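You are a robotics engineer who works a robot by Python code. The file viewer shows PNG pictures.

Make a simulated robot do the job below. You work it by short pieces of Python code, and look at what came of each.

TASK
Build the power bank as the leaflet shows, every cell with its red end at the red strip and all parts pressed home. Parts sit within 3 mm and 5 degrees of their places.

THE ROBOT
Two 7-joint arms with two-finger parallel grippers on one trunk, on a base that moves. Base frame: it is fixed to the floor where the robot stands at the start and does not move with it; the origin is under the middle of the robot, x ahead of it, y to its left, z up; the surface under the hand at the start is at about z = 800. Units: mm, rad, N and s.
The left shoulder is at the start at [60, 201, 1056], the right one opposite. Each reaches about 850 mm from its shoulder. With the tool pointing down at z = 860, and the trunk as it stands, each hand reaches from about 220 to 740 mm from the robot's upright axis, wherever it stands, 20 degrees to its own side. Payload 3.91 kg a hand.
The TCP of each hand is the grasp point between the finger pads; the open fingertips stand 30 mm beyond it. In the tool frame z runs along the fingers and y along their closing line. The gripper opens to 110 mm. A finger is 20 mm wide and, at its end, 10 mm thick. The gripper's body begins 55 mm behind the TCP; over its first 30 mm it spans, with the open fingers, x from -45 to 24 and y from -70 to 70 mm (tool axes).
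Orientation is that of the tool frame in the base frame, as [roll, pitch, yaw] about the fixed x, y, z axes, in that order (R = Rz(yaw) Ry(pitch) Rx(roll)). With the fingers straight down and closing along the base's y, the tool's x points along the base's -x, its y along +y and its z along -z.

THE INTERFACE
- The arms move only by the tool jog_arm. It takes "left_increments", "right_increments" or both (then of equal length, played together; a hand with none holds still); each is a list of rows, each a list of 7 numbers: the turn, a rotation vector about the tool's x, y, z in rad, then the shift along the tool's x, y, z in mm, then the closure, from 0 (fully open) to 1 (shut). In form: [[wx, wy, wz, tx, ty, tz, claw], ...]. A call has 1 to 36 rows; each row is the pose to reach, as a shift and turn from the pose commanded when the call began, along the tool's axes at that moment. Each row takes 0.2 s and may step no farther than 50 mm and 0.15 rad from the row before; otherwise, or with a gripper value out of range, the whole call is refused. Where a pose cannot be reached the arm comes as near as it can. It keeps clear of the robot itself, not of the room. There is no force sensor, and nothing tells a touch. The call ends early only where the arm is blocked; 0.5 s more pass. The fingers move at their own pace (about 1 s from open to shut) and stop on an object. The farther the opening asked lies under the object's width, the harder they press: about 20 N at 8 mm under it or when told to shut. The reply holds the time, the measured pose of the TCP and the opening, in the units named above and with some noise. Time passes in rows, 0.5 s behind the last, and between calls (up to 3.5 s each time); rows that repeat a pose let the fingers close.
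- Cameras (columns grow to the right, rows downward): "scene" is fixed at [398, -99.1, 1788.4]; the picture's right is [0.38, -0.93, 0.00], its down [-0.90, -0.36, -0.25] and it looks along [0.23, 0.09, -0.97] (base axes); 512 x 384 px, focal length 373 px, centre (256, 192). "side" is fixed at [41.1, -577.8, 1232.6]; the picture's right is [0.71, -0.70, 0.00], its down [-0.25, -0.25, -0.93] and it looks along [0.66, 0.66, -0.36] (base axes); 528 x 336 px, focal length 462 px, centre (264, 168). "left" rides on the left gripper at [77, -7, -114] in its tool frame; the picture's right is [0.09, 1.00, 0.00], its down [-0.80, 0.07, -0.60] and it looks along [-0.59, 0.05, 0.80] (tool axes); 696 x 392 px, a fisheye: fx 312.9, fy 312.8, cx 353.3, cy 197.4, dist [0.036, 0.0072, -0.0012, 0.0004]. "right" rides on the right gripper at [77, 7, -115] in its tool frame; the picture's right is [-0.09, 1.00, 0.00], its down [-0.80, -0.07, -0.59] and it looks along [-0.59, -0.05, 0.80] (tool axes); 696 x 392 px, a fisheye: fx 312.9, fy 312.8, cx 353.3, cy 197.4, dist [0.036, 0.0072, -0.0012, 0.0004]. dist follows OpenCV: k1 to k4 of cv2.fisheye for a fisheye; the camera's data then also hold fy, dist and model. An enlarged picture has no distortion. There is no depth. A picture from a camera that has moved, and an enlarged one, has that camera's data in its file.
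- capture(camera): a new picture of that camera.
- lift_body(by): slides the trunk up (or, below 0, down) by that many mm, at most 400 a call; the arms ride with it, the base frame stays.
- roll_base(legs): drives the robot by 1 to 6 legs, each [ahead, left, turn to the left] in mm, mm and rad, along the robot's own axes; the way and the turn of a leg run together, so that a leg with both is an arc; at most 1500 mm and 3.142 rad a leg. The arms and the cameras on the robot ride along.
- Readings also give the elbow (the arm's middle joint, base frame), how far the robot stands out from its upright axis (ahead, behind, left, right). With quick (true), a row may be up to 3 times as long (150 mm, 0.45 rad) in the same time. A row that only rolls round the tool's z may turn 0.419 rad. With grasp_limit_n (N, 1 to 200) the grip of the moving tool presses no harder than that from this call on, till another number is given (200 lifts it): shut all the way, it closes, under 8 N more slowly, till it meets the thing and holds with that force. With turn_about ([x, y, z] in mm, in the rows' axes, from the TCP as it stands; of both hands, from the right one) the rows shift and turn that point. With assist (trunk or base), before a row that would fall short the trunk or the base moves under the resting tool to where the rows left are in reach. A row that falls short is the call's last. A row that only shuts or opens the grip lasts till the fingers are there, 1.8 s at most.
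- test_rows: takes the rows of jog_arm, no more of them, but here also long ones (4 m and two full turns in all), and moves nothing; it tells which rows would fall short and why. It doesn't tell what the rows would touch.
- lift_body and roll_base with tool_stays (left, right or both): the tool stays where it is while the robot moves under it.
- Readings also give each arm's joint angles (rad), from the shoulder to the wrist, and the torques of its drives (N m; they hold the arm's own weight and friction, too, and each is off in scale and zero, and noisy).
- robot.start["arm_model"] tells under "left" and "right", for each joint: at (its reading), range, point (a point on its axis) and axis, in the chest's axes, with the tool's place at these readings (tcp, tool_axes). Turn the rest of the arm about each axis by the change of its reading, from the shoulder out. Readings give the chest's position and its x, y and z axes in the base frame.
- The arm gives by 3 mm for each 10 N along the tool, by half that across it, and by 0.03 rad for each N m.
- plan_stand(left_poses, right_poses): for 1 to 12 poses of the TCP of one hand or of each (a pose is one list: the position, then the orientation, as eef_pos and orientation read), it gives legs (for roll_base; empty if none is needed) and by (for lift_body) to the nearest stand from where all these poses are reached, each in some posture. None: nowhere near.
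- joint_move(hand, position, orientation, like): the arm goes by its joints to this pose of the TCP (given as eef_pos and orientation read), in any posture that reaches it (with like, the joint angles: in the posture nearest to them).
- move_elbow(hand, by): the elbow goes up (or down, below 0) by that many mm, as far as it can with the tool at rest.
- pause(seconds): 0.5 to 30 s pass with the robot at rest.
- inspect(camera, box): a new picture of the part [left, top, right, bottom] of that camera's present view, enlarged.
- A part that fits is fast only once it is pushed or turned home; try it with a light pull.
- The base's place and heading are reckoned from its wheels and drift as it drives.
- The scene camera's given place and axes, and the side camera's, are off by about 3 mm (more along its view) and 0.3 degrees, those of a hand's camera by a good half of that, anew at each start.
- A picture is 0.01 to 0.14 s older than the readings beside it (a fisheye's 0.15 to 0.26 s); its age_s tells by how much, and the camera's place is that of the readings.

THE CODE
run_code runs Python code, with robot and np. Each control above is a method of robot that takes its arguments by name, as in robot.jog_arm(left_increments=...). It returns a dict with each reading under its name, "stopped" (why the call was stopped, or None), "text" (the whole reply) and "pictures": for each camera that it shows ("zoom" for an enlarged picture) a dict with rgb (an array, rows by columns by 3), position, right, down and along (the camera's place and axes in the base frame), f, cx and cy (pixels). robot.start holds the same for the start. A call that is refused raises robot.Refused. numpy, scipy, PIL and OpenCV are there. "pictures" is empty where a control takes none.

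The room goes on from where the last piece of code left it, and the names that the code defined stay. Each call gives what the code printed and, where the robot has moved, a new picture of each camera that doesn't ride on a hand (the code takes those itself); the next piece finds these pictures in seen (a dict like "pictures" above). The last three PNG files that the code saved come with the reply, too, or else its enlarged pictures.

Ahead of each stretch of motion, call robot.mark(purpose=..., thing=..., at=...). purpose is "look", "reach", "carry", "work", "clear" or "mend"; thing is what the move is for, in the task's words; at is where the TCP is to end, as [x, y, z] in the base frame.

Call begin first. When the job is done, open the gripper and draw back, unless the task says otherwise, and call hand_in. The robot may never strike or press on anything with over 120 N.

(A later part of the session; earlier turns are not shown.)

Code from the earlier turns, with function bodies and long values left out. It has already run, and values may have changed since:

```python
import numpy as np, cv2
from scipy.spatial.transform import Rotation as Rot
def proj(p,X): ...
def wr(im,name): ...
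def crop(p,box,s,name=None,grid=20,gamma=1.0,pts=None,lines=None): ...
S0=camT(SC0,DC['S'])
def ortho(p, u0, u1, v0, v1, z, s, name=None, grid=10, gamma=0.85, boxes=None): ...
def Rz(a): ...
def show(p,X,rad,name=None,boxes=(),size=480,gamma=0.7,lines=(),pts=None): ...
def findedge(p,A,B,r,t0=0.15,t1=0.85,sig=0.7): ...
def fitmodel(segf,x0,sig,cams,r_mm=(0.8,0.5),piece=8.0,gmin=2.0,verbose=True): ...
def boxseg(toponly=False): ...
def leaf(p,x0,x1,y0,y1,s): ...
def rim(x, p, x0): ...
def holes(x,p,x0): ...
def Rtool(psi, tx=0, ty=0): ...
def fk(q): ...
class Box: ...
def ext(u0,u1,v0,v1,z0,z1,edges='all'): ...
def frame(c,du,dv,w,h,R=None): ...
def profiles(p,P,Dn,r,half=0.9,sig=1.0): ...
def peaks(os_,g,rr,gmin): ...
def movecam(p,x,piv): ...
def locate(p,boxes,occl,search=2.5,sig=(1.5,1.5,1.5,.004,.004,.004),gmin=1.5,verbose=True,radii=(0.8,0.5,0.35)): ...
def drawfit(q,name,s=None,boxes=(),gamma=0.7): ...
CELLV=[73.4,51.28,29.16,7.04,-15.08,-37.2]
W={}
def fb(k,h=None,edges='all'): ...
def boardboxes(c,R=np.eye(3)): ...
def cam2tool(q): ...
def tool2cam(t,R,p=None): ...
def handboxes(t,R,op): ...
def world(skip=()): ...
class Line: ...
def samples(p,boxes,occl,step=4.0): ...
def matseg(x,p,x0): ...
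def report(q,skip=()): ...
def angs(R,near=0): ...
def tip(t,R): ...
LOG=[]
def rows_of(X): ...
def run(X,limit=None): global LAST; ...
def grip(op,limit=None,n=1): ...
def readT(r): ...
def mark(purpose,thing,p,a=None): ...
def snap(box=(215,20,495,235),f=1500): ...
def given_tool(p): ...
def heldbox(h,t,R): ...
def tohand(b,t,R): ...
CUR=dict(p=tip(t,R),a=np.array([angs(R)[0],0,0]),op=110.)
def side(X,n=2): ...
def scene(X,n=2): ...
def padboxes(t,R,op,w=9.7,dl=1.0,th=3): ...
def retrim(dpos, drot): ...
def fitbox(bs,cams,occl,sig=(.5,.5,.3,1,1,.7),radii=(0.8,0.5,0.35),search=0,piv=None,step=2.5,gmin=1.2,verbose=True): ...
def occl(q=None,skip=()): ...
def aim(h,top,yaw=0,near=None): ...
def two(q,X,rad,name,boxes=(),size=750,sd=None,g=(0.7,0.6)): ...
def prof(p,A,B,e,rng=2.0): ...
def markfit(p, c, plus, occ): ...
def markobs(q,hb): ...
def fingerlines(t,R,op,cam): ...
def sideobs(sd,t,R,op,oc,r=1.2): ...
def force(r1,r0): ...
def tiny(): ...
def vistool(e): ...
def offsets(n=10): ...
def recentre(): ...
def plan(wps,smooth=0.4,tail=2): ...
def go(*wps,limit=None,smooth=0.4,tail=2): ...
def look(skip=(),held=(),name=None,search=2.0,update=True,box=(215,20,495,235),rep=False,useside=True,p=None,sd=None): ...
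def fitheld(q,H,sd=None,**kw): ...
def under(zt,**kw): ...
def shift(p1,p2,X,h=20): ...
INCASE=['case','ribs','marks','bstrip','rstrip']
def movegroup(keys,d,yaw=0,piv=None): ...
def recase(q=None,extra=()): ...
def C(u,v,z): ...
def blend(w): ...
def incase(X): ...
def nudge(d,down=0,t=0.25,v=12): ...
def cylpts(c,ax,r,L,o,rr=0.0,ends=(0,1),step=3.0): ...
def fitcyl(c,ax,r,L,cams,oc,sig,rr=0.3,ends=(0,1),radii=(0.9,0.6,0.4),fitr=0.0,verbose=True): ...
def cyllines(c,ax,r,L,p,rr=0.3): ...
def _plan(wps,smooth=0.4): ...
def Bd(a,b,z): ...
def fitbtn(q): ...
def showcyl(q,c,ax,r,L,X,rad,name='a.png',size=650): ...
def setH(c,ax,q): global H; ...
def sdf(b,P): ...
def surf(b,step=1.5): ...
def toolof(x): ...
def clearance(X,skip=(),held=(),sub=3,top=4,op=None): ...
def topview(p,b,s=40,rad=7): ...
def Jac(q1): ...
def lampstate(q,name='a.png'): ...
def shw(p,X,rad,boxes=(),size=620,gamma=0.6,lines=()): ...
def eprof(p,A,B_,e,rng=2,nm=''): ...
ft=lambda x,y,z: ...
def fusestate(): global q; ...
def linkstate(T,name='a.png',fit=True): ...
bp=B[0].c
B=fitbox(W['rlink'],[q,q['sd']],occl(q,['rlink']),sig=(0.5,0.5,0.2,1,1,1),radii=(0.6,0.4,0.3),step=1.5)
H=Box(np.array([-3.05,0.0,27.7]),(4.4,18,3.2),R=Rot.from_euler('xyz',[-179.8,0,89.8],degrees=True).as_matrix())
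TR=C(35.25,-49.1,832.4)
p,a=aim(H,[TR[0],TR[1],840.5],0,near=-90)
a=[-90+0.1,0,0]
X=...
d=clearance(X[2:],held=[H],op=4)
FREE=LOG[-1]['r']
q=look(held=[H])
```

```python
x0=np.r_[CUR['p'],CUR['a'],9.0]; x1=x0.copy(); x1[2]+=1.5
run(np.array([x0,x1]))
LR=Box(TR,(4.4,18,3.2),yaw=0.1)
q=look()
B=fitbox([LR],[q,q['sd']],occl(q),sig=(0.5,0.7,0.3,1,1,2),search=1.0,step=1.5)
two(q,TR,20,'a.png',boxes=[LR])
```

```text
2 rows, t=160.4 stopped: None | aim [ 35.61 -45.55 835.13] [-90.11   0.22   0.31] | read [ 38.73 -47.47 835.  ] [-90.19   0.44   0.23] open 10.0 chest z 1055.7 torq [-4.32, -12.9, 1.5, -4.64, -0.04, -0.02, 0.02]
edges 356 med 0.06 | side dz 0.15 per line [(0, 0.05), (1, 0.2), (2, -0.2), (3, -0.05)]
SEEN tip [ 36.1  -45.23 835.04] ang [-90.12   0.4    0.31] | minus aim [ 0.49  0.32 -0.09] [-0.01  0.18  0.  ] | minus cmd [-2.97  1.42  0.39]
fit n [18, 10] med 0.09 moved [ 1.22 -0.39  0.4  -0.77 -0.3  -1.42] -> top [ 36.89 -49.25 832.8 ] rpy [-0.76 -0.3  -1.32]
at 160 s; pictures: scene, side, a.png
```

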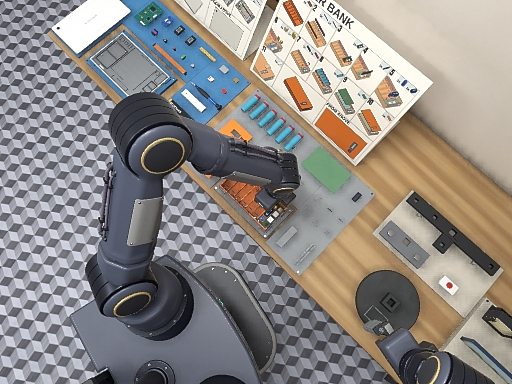

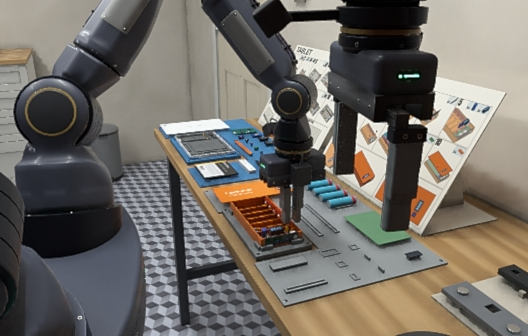

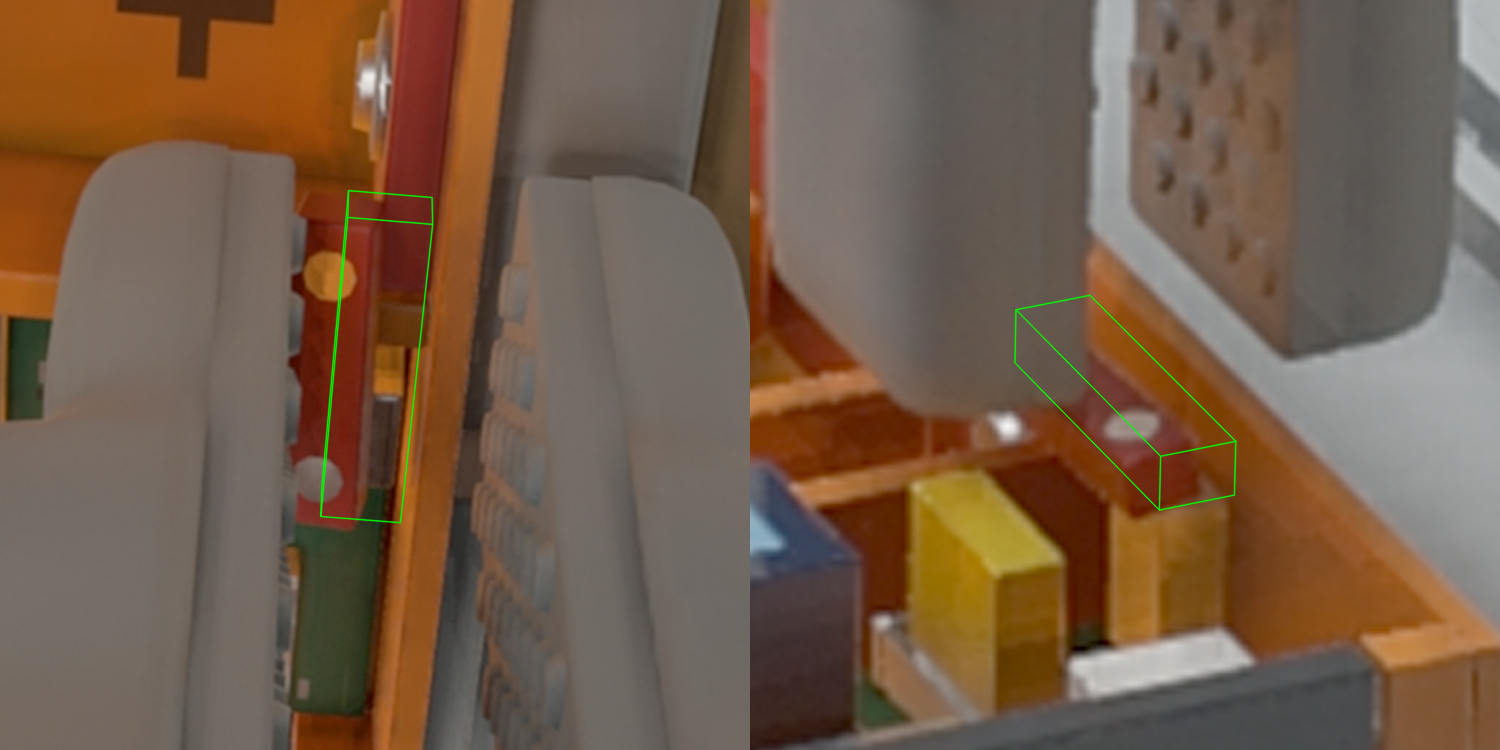

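```python
q=look()
sd=side(TR,n=4)
a=shw(q,TR,14,[LR],size=700); a0=shw(q,TR,14,[],size=700); b=shw(sd,TR,14,[],size=700)
m=min(len(a),len(b),len(a0)); wr(np.hstack([a0[:m],b[:m]]),'a.png')
sc=scene(TR,n=2); wr(shw(sc,TR,30,[],size=700),'b.png')
```

```text
edges 356 med 0.06 | side dz 0.15 per line [(0, 0.05), (1, 0.2), (2, -0.2), (3, -0.05)]
SEEN tip [ 36.1  -45.23 835.03] ang [-90.12   0.4    0.31] | minus aim [-0. -0. -0.] [ 0. -0.  0.] | minus cmd [-2.97  1.42  0.39]
at 160 s; pictures: a.png, b.png
```

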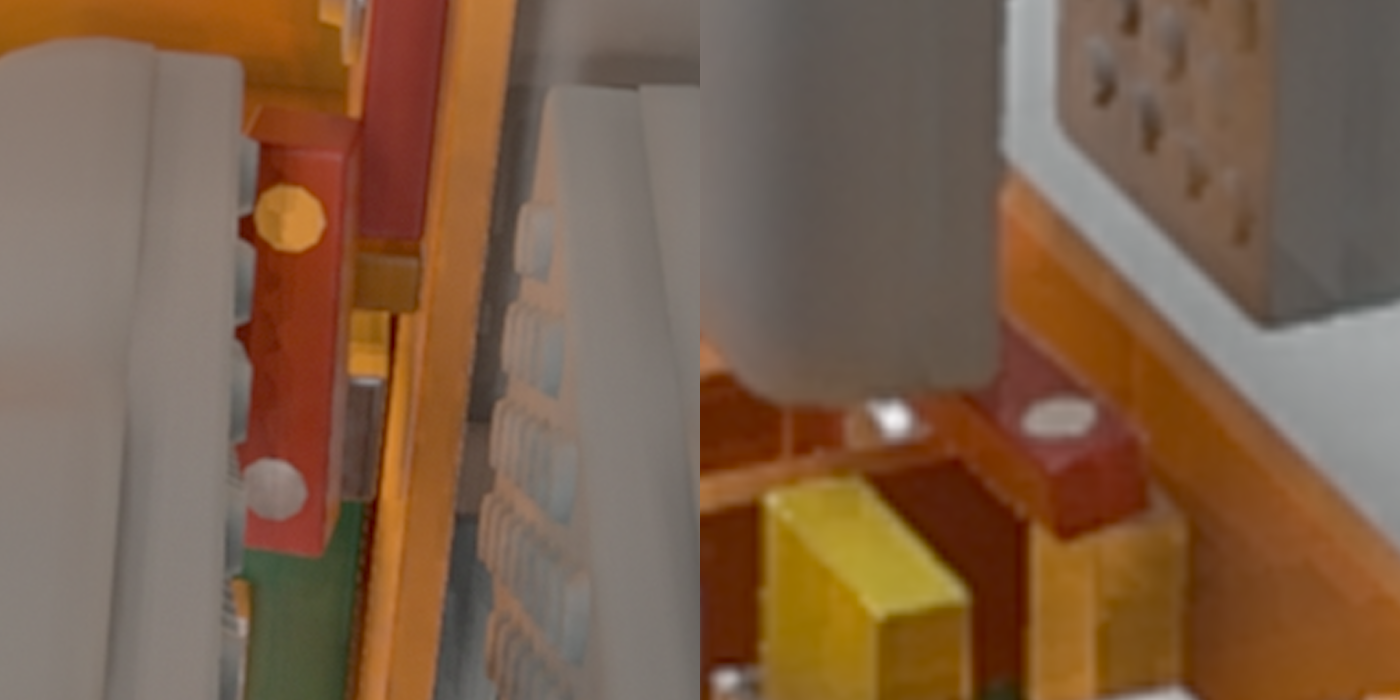

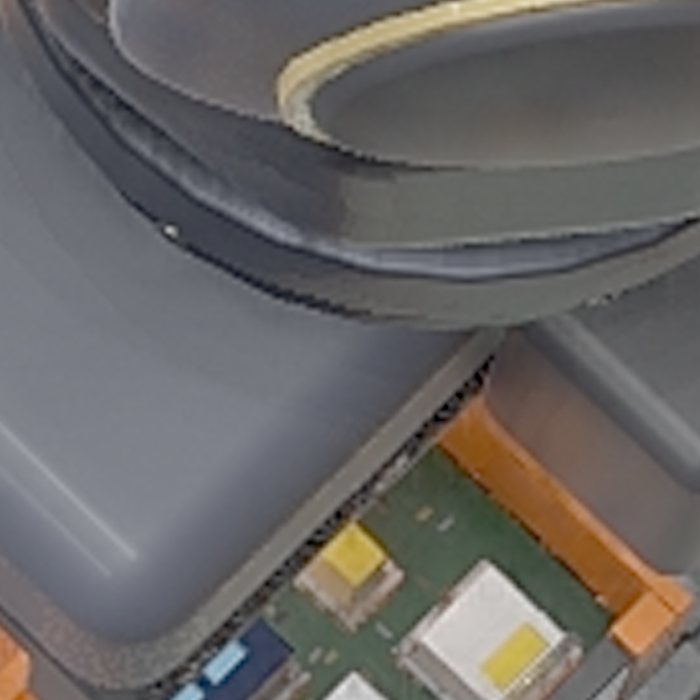

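```python
def unshow(p,X,rad,size,pts):
    # inverse of show(): picture pixel -> camera pixel, by probing with drawn points
    uv=np.asarray(proj(p,np.asarray(X,float)))
    return uv
c=show.__code__; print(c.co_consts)
c=crop.__code__; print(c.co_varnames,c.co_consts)
best=None
for roll in (-10,-16,-22):
  for du in (-2.4,-2.9):
    b0=Box(TR+[du,-0.3,-0.4],(4.4,18,3.2),R=Rot.from_euler('xyz',[0,roll,2],degrees=True).as_matrix())
    B=fitbox([b0],[q,sd],occl(q),sig=(0.6,0.6,0.4,2,5,2),radii=(0.7,0.5,0.35),step=1.0)
B=fitbox([Box(TR+[-2.9,-0.3,-0.4],(4.4,18,3.2),R=Rot.from_euler('xyz',[0,-16,2],degrees=True).as_matrix())],[q,sd],occl(q),sig=(0.6,0.6,0.4,2,5,2),radii=(0.7,0.5,0.35),step=1.0)
a=shw(q,TR,14,B,size=700); b=shw(sd,TR,14,B,size=700)
m=min(len(a),len(b)); wr(np.hstack([a[:m],b[:m]]),'a.png')
print([ (b.c,b.size) for b in W['case']], W['rstrip'][0].c, W['rstrip'][0].size, W['board'][3].c)
```

```text
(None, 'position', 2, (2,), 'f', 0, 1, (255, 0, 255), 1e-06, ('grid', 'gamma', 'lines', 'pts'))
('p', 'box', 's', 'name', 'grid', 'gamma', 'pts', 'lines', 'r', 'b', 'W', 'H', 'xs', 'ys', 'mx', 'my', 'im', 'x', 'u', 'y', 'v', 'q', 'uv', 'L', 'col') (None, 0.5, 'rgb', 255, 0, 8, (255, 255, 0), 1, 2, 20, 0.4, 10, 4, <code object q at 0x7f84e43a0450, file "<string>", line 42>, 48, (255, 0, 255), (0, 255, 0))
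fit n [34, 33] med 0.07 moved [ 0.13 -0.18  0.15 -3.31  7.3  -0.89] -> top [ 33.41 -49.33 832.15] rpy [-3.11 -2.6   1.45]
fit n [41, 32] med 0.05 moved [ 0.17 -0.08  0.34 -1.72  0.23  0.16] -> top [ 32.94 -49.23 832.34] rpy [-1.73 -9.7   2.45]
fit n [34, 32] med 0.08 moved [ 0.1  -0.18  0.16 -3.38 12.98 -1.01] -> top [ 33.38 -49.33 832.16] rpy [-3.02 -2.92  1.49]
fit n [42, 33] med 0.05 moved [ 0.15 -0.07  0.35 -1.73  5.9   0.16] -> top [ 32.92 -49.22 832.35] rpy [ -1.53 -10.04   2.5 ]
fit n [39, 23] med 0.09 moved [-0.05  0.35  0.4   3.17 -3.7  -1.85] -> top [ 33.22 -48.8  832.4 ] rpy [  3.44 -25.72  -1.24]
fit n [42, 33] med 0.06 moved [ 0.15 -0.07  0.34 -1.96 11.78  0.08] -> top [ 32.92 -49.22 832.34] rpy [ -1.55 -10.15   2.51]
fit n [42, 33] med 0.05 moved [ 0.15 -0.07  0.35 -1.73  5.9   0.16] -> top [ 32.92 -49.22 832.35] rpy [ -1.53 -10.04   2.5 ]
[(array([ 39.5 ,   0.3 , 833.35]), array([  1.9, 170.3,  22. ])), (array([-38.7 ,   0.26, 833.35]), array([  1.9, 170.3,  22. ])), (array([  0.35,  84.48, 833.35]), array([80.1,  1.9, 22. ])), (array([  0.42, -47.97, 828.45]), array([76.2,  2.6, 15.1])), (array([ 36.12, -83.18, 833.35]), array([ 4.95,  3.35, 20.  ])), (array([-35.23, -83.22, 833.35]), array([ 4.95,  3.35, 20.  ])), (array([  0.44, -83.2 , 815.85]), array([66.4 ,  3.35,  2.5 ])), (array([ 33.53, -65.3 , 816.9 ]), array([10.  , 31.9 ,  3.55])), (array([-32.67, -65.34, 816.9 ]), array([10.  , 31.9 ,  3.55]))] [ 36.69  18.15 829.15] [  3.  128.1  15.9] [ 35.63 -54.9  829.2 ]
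at 160 s; pictures: a.png
```

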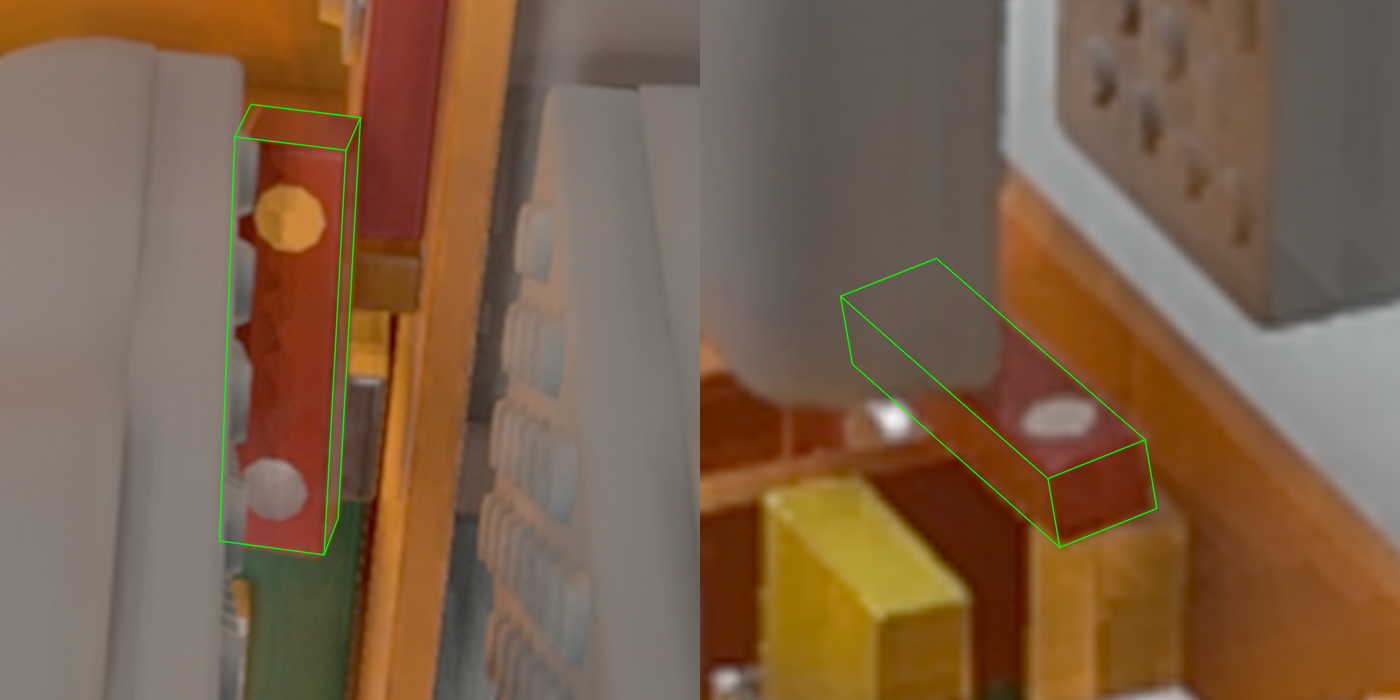

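```python
LRb=B[0]
mark('mend','red link',[41.5,-41.3,831.0],CUR['a'])
X=plan([dict(p=[36.2,-41.2,835.0],op=16,t=0.5),dict(p=[36.2,-41.2,829.9],v=15)],smooth=0.2,tail=1)
X[:,6]=16; print(X)
W['rl_tmp']=[LRb]; clearance(X[2:]); del W['rl_tmp']
FREE=LOG[-1]['r']
run(X)
q=look(); print('inner pad',CUR['p'][0]-CUR['opm']/2, force(LOG[-1]['r'],FREE))
B=fitbox([LRb],[q,q['sd']],occl(q),sig=(0.6,0.6,0.4,2,5,2),radii=(0.7,0.5,0.35),step=1.0)
two(q,TR,20,'a.png',boxes=[LRb])
```

```text
[[ 36.12 -44.56 835.03 -90.12   0.4    0.31  16.  ]
 [ 36.15 -43.2  835.02 -90.12   0.4    0.31  16.  ]
 [ 36.18 -41.85 835.   -90.12   0.4    0.31  16.  ]
 [ 36.2  -41.2  833.68 -90.12   0.4    0.31  16.  ]
 [ 36.2  -41.2  831.16 -90.12   0.4    0.31  16.  ]
 [ 36.2  -41.2  829.9  -90.12   0.4    0.31  16.  ]
 [ 36.2  -41.2  829.9  -90.12   0.4    0.31  16.  ]]
clearance: [(('hand', 'fuseS', 0), 1.2, 3), (('hand', 'case', 3), 1.5, 3), (('hand', 'rl_tmp', 0), 2.2, 3), (('hand', 'case', 0), 3.7, 2)]
7 rows, t=162.4 stopped: None | aim [ 36.2 -41.2 829.9] [-90.12   0.4    0.31] | read [ 37.68 -42.47 830.7 ] [-90.07   0.26   0.11] open 16.0 chest z 1055.7 torq [-4.2, -13.82, 1.62, -3.83, 0.03, 0.01, 0.0]
edges 329 med 0.06 | side dz -0.75 per line [(0, -0.5), (1, -0.55), (2, -0.9), (3, -0.85)]
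SEEN tip [ 36.05 -41.48 830.7 ] ang [-90.12   0.39   0.16] | minus aim [-0.15 -0.28  0.8 ] [-0.   -0.01 -0.16] | minus cmd [-3.15  1.17  1.22]
inner pad 28.053760733957517 [ 2.29 -0.35 -3.35]
fit n [66, 42] med 0.05 moved [ 0.07 -0.09 -0.05 -1.19  0.59 -0.36] -> top [ 32.99 -49.31 832.29] rpy [-2.72 -9.4   2.34]
at 162 s; pictures: scene, side, a.png
```

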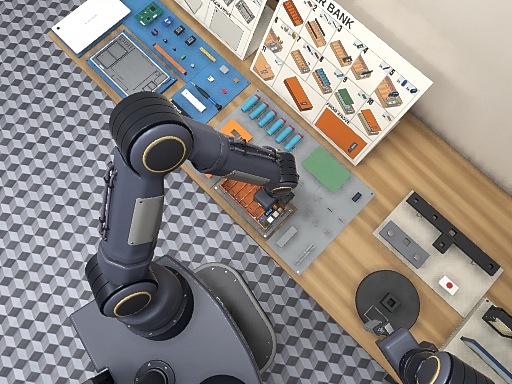

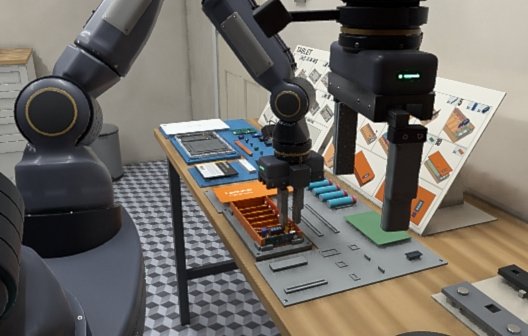

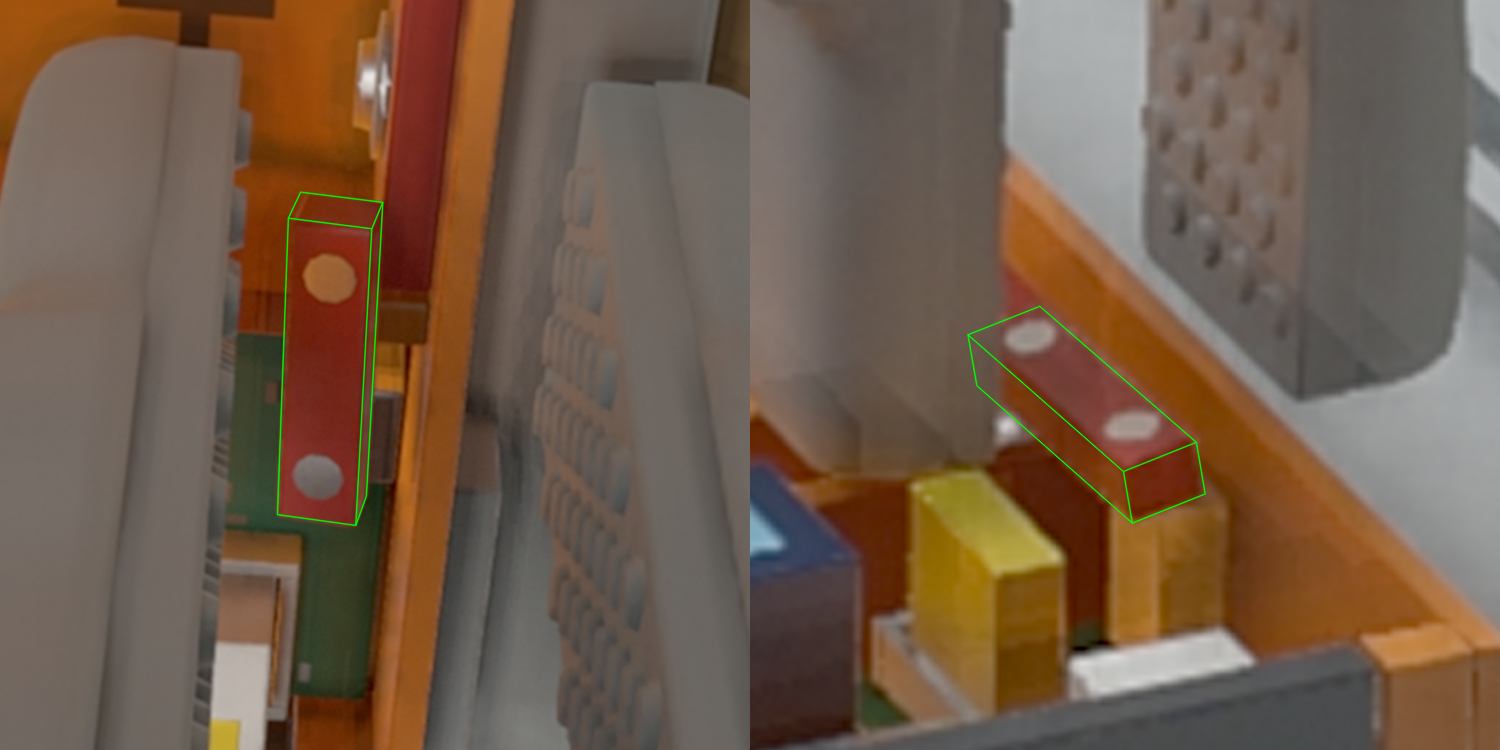

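```python
p0=CUR['p'].copy(); FREE=LOG[-1]['r']
rows=[p0+[1.6,0,-0.5],p0+[2.8,0,-0.4],p0+[3.9,0,-0.1],p0+[5.0,0,0.2],p0+[5.0,0,0.2]]
run(np.array([np.r_[r_,CUR['a'],16] for r_ in rows]))
q=look(); print('inner pad',CUR['p'][0]-CUR['opm']/2, force(LOG[-1]['r'],FREE))
B=fitbox([LR],[q,q['sd']],occl(q),sig=(0.6,0.6,0.4,2,5,2),radii=(0.7,0.5,0.35),step=1.0)
two(q,TR,20,'a.png',boxes=[LR])
```

```text
5 rows, t=163.5 stopped: None | aim [ 41.05 -41.48 830.9 ] [-90.12   0.39   0.16] | read [ 44.05 -42.41 830.3 ] [-90.07   0.26   0.11] open 16.0 chest z 1055.7 torq [-4.31, -13.42, 1.58, -4.03, 0.09, 0.09, 0.03]
edges 302 med 0.06 | side dz 1.00 per line [(0, 0.8), (1, 1.0), (2, 0.65), (3, 1.0)]
SEEN tip [ 40.2  -41.41 829.55] ang [-90.12   0.37   0.16] | minus aim [-0.85  0.06 -1.36] [ 0.01 -0.02  0.  ] | minus cmd [-4.    1.25 -0.16]
inner pad 32.2014537063661 [-0.56  0.25  1.12]
fit n [62, 33] med 0.05 moved [ 0.04 -0.28  0.4   0.92  0.88 -0.18] -> top [ 35.71 -49.13 832.8 ] rpy [ 0.92  0.88 -0.07]
at 164 s; pictures: scene, side, a.png
```

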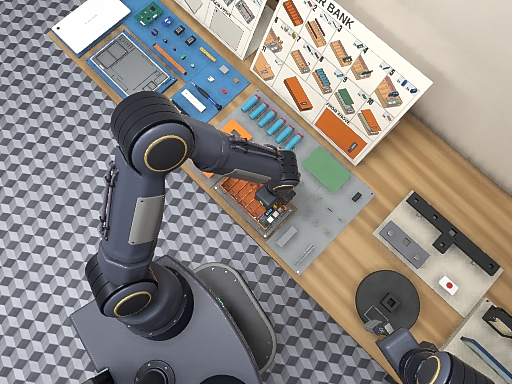

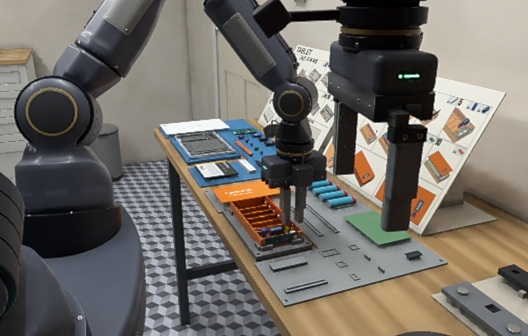

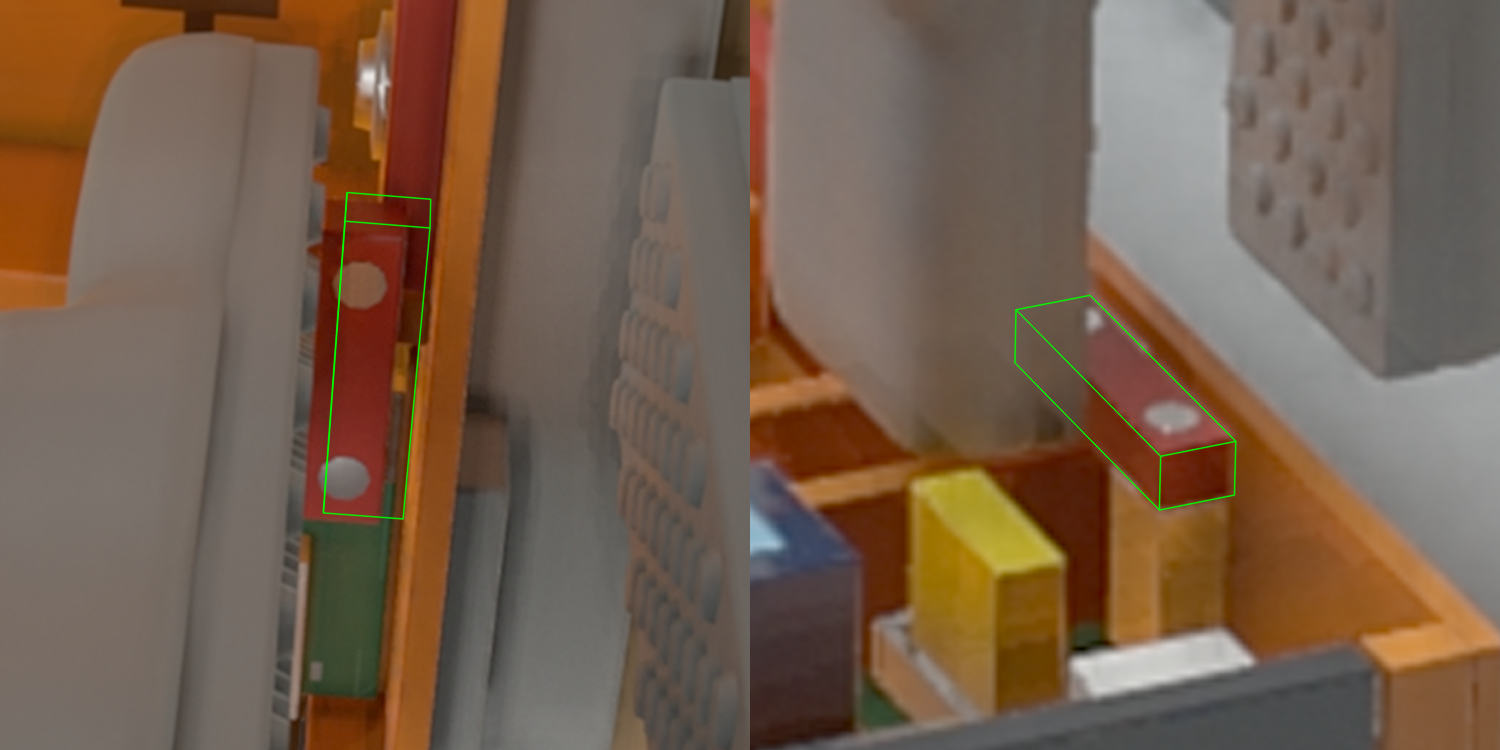

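```python
recentre(); print(CUR['p'])
go(dict(p=CUR['p']+[-1.0,-0.5,1.0],t=0.2),dict(p=[CUR['p'][0]-1.0,-46,835.0],v=20),smooth=0.2,tail=2)
q=look()
B=fitbox([LR],[q,q['sd']],occl(q),sig=(0.6,0.6,0.3,2,5,2),radii=(0.7,0.5,0.35),step=1.0)
two(q,TR,20,'a.png',boxes=[LR])
```

```text
[ 41.   -41.45 830.26]
6 rows, t=164.8 stopped: None | aim [ 40. -46. 835.] [-90.07   0.2    0.1 ] | read [ 42.86 -47.35 834.9 ] [-90.07   0.26   0.11] open 16.0 chest z 1055.7 torq [-3.93, -13.82, 1.72, -4.21, 0.08, 0.02, 0.01]
edges 347 med 0.05 | side dz 0.40 per line [(0, 0.45), (1, 0.45), (2, 0.3), (3, 0.4)]
SEEN tip [ 40.62 -45.29 833.91] ang [-90.14   0.33   0.18] | minus aim [ 0.62  0.71 -1.09] [-0.07  0.13  0.08] | minus cmd [-2.56  1.9  -0.55]
fit n [64, 25] med 0.08 moved [ 0.02 -0.03  0.41  1.03  2.91 -1.03] -> top [ 35.7  -48.89 832.81] rpy [ 1.01  2.92 -0.9 ]
at 165 s; pictures: scene, side, a.png
```

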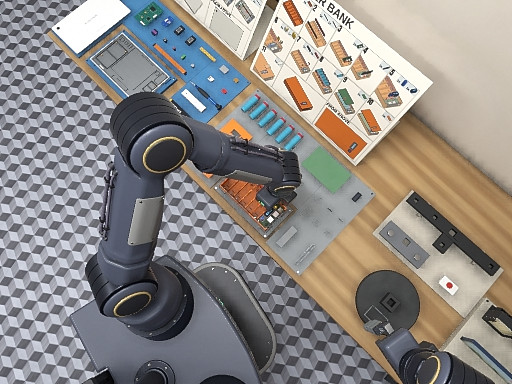

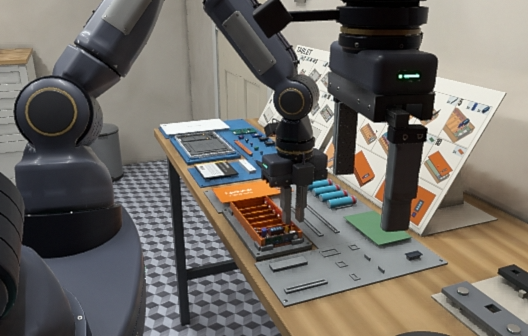

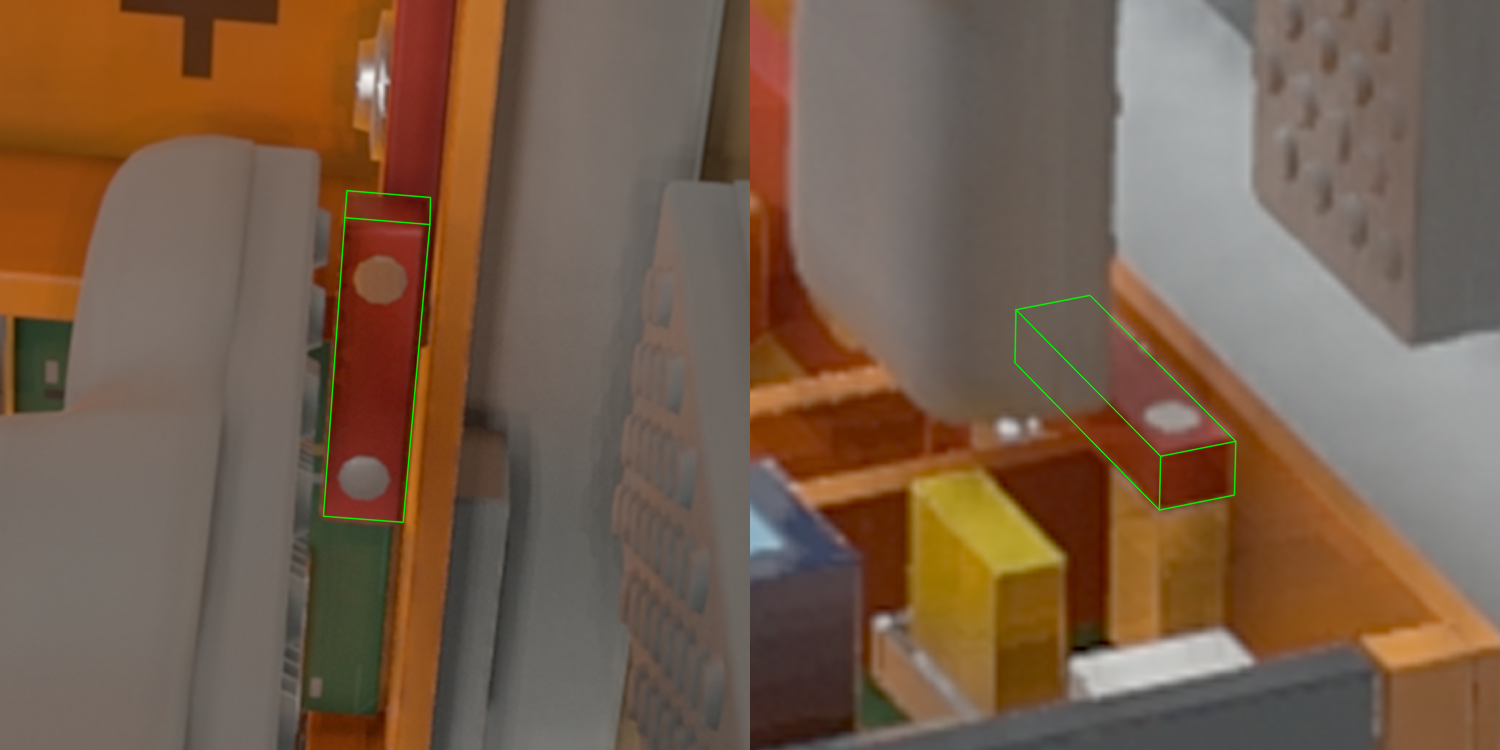

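```python
W['rlinkS']=[Box(np.array([35.7,-48.9,832.6]),(4.4,18,3.3),yaw=-0.3)]; INCASE.append('rlinkS')
wall=C(38.15,-48,833)[0]; print(wall)
pp=np.array([wall-0.9+8,-48.3,834.3])
mark('work','red link',[pp[0],pp[1],832.4],CUR['a'])
go(dict(p=CUR['p']+[1.2,-0.6,0.7],v=12),dict(p=pp+[0,0,0.3],v=15),dict(p=pp+[0,0,-0.5],t=0.2),smooth=0.2,tail=2)
q=look(); print('inner pad to wall',wall-(CUR['p'][0]-CUR['opm']/2))
two(q,TR,20,'a.png',boxes=W['rlinkS'])
```

```text
38.572594910293944
7 rows, t=166.3 stopped: None | aim [ 45.67 -48.3  833.8 ] [-90.14   0.33   0.18] | read [ 47.44 -49.99 834.9 ] [-90.07   0.26   0.11] open 16.0 chest z 1055.7 torq [-4.23, -13.92, 1.84, -4.11, 0.06, 0.07, 0.0]
edges 314 med 0.06 | side dz 0.40 per line [(0, 0.4), (1, 0.4), (2, 0.45), (3, 0.15)]
SEEN tip [ 45.17 -48.51 834.22] ang [-90.13   0.33   0.21] | minus aim [-0.51 -0.21  0.42] [ 0.02 -0.    0.03] | minus cmd [-3.06  1.71 -0.16]
inner pad to wall 1.4068840556200755
at 166 s; pictures: scene, side, a.png
```

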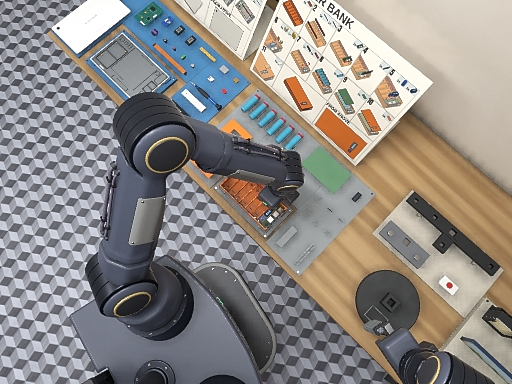

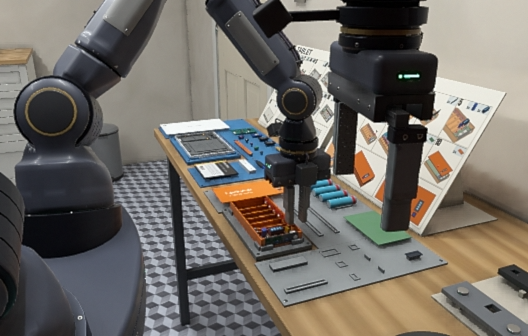

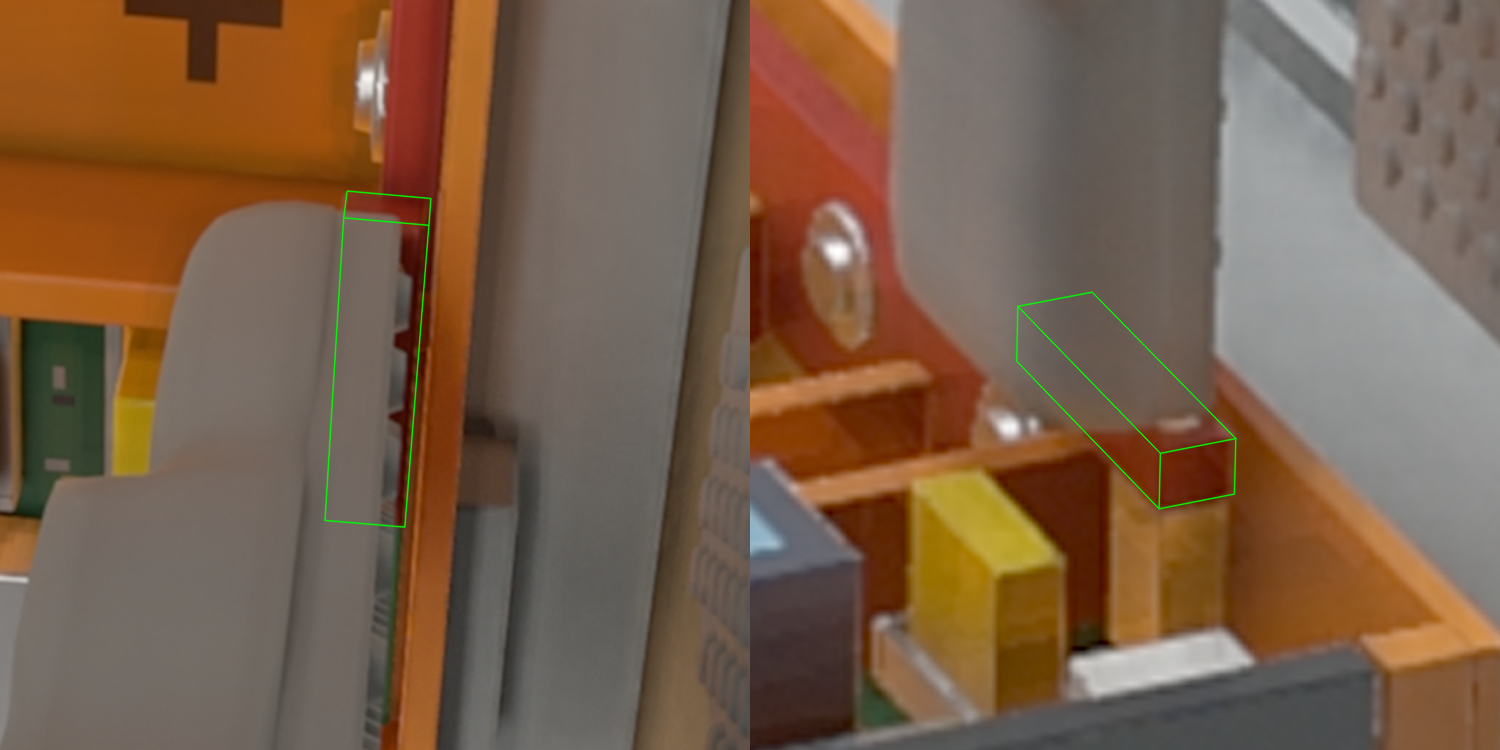

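```python
FREE=LOG[-1]['r']
go(dict(p=CUR['p']+[0.35,0,-2],v=12),dict(p=[CUR['p'][0]+0.35,CUR['p'][1],822.8],v=22),smooth=0.2,tail=2)
q=under(832.2,search=1.5); print('inner pad to wall',wall-(tip(*q['tool'])[0]-CUR['opm']/2))
two(q,TR,20,'a.png',boxes=W['rlinkS'])
```

```text
6 rows, t=167.6 stopped: None | aim [ 45.52 -48.51 822.8 ] [-90.13   0.33   0.21] | read [ 48.94 -52.22 832.3 ] [-90.3    0.44   0.17] open 16.1 chest z 1055.7 torq [-2.14, -3.85, 0.37, -0.75, 0.32, -0.72, -0.04]
edges 301 med 0.06 | side dz 0.40 per line [(0, 0.25), (1, 0.65), (2, 0.3), (3, 0.2)]
SEEN tip [ 46.12 -48.92 832.01] ang [-90.18   0.35   0.32] | minus aim [ 0.61 -0.41 -0.19] [-0.05  0.02  0.11] | minus cmd [-2.48  1.33  9.05]
force [-2.98  3.34 28.15]
inner pad to wall 0.499211199160726
at 168 s; pictures: scene, side, a.png
```

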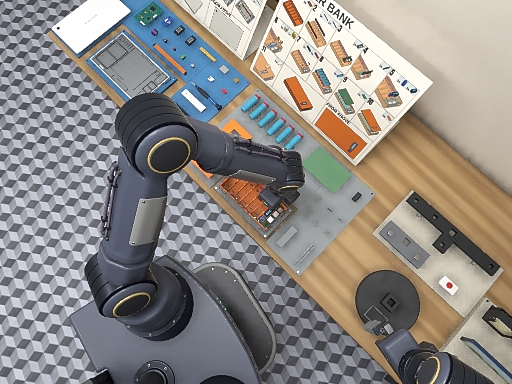

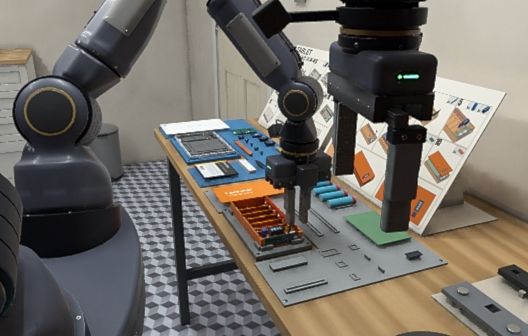

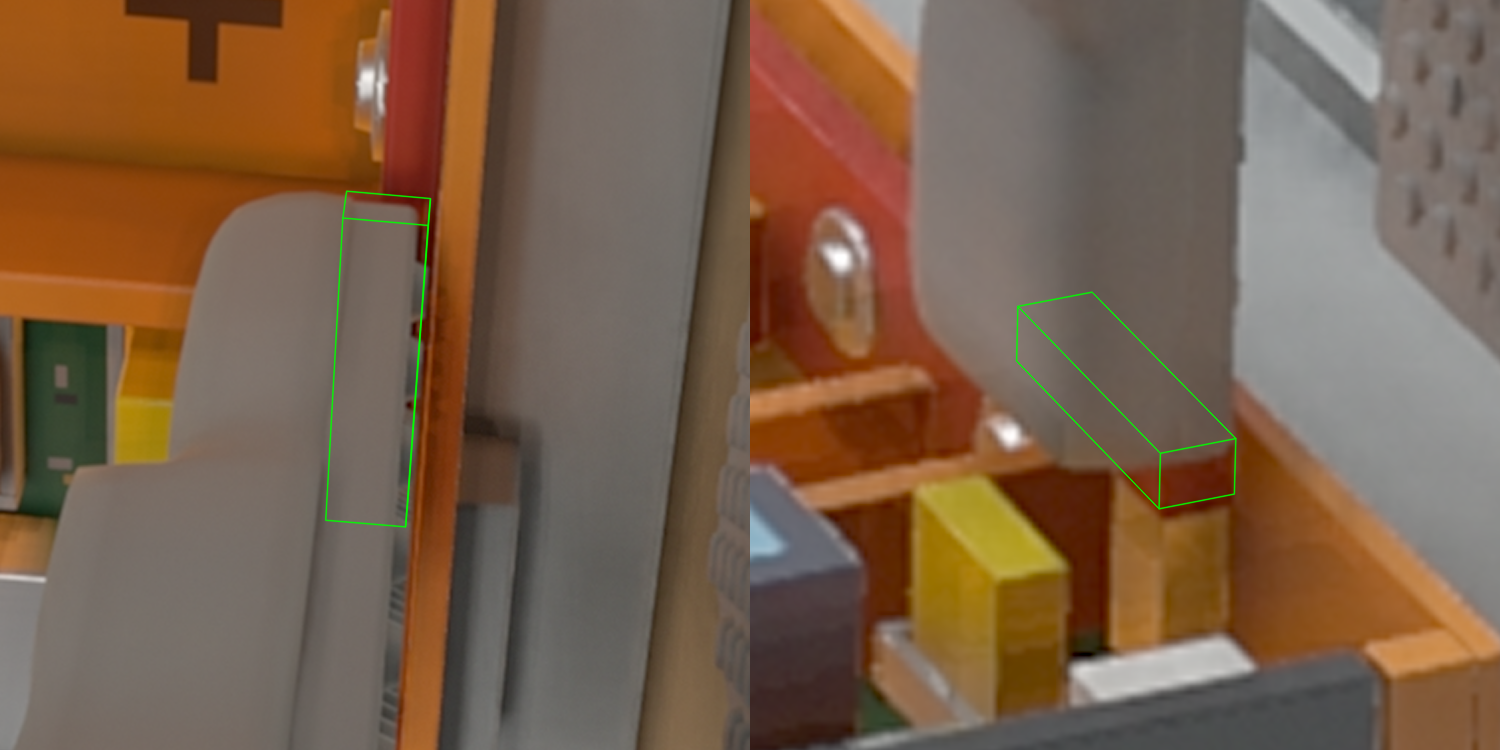

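```python
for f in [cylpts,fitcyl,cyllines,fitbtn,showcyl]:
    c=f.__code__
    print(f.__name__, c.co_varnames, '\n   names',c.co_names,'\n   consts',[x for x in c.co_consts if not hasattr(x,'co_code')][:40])
print(W['cell0'][0].edges, CELLV, [W['cell%d'%i][0].c for i in range(6)])
o=cylpts(np.array([0,0,0.]),np.array([1.,0,0]),9.2,65,np.array([0,80,140.]))
print([np.shape(x) for x in o]); print(o[0].min(0),o[0].max(0))
im=ortho(S0,140,300,0,260,812,4)
wr(im,'a.png')
```

```text
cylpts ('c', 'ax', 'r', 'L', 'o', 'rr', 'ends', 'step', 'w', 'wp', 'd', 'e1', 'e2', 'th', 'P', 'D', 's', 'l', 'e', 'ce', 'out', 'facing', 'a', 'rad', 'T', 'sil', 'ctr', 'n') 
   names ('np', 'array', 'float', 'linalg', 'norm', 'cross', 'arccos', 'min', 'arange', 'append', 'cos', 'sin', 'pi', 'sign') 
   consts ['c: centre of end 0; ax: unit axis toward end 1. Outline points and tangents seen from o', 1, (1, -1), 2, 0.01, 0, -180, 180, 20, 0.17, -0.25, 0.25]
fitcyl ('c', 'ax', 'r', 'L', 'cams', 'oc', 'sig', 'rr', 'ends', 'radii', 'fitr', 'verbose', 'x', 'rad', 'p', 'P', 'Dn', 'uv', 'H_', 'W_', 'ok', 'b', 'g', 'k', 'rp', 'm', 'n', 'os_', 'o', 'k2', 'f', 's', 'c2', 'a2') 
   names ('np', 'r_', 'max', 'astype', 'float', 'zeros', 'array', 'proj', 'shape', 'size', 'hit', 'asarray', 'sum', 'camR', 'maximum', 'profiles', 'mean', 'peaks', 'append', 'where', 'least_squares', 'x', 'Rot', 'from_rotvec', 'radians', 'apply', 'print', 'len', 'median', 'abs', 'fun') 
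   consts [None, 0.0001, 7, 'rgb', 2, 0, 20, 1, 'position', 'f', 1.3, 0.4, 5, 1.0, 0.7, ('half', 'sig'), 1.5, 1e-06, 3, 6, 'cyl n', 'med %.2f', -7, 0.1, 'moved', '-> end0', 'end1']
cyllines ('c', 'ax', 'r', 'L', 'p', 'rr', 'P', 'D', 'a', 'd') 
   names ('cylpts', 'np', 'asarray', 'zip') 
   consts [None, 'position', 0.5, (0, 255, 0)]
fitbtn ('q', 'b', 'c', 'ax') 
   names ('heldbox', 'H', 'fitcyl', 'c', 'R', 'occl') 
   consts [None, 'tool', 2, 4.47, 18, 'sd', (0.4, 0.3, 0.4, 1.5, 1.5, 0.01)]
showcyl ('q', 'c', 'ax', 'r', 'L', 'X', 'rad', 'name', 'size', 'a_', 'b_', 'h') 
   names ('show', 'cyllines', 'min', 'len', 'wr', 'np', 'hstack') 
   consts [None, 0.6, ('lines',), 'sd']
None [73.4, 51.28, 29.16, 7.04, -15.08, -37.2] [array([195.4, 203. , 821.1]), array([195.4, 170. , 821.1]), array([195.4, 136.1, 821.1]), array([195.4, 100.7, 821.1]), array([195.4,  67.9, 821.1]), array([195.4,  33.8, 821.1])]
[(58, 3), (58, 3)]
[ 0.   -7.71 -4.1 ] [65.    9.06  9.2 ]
at 168 s; pictures: a.png
```

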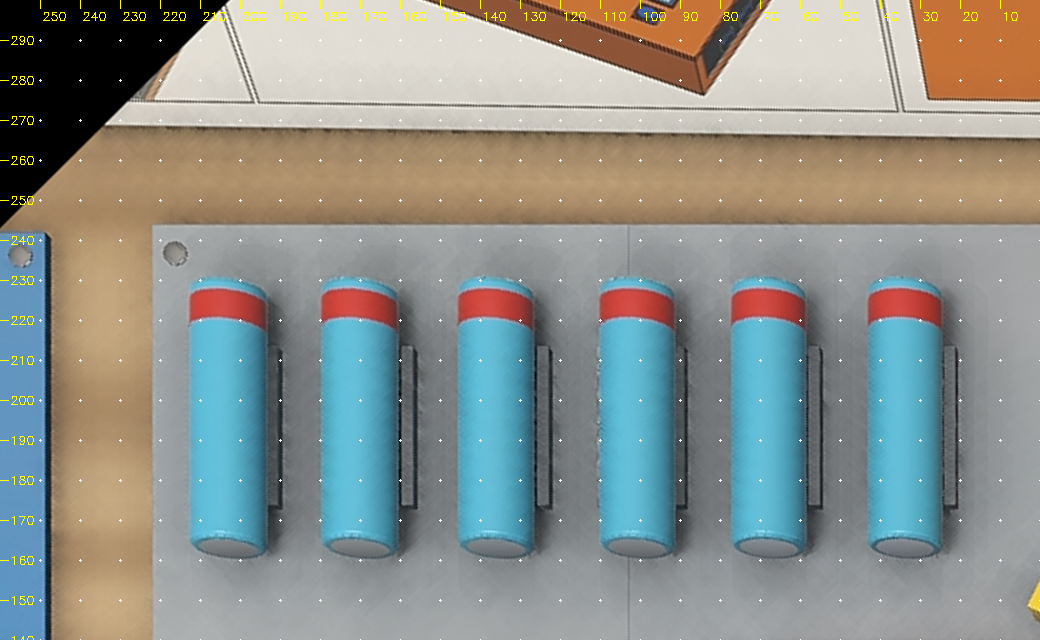

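```python
recentre()
def reachcell(i,rise=28,z=817.0):
    cp=W['cell%d'%i][0].c
    p0=CUR['p']; d=(cp-p0)[:2]; u=d/np.linalg.norm(d)
    X=plan([dict(dz=rise,v=70),dict(p=[p0[0]+u[0]*25,p0[1]+u[1]*25,852],op=80),dict(p=[cp[0]-u[0]*14,cp[1]-u[1]*14,843],a=[-90,0,0]),dict(p=[cp[0],cp[1],832],v=100),dict(p=[cp[0],cp[1],z],v=55)])
    return X,cp
X,cp=reachcell(5); print(X)
d=clearance(X[2:]); assert d>2.5
mark('reach','cell',[cp[0],cp[1],817],[-90,0,0])
run(X,limit=14)
q=look(rep=True)
c0=cp+[-32.5,0,-9.2]
c,ax=fitcyl(c0,np.array([1.,0,0]),9.2,65,[q,q['sd']],occl(q,['cell5']),(0.7,0.7,0.1,0.01,0.2,1.0),rr=1.0)[:2]
showcyl(q,c,ax,9.2,65,cp,48,size=900)
```

```text
[[ 45.5  -49.   826.85 -90.12   0.28   0.17  16.  ]
 [ 45.5  -49.   836.57 -90.12   0.28   0.17  16.  ]
 [ 51.39 -45.74 847.27 -90.11   0.28   0.17  80.  ]
 [ 72.3  -34.2  850.97 -90.1    0.25   0.15  80.  ]
 [103.07 -17.2  849.23 -90.08   0.19   0.12  80.  ]
 [134.05  -0.09 846.82 -90.05   0.12   0.07  80.  ]
 [164.17  16.55 843.98 -90.02   0.05   0.03  80.  ]
 [186.09  28.66 837.46 -90.     0.01   0.    80.  ]
 [194.4   33.25 827.36 -90.     0.    -0.    80.  ]
 [195.4   33.8  819.63 -90.     0.    -0.    80.  ]
 [195.4   33.8  817.   -90.     0.     0.    80.  ]
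 [195.4   33.8  817.   -90.     0.     0.    80.  ]
 [195.4   33.8  817.   -90.     0.     0.    80.  ]]
clearance: [(('hand', 'cell5', 0), 7.3, 7), (('hand', 'disp', 0), 14.2, 0), (('hand', 'cell4', 0), 16.7, 7), (('hand', 'case', 0), 16.8, 2)]
13 rows, t=170.4 stopped: None | aim [195.4  33.8 817. ] [-90.   0.   0.] | read [198.03  34.04 817.6 ] [-90.19   0.03  -0.11] open 79.8 chest z 1056.0 torq [-5.56, -19.43, 1.71, -5.13, 0.0, -0.06, 0.04]
edges 45 med 0.03 | side dz 0.55 per line [(0, 0.5), (1, 0.3), (2, 0.85), (3, 0.6)]
SEEN tip [196.94  34.81 815.54] ang [-90.18  -0.29  -0.34] | minus aim [ 1.54  1.01 -1.46] [-0.18 -0.29 -0.34] | minus cmd [-1.78  2.66 -0.95]
mat(13) [ 0. -0.]; stands(32) [ 0.   -0.01]
cyl n [52, 47] med 0.06 moved [ 0.14  0.04  0.1   0.   -0.25  0.09 -0.  ] -> end0 [163.04  33.84 812.  ] end1 [228.04  33.94 812.28]
at 170 s; pictures: scene, side, a.png
```

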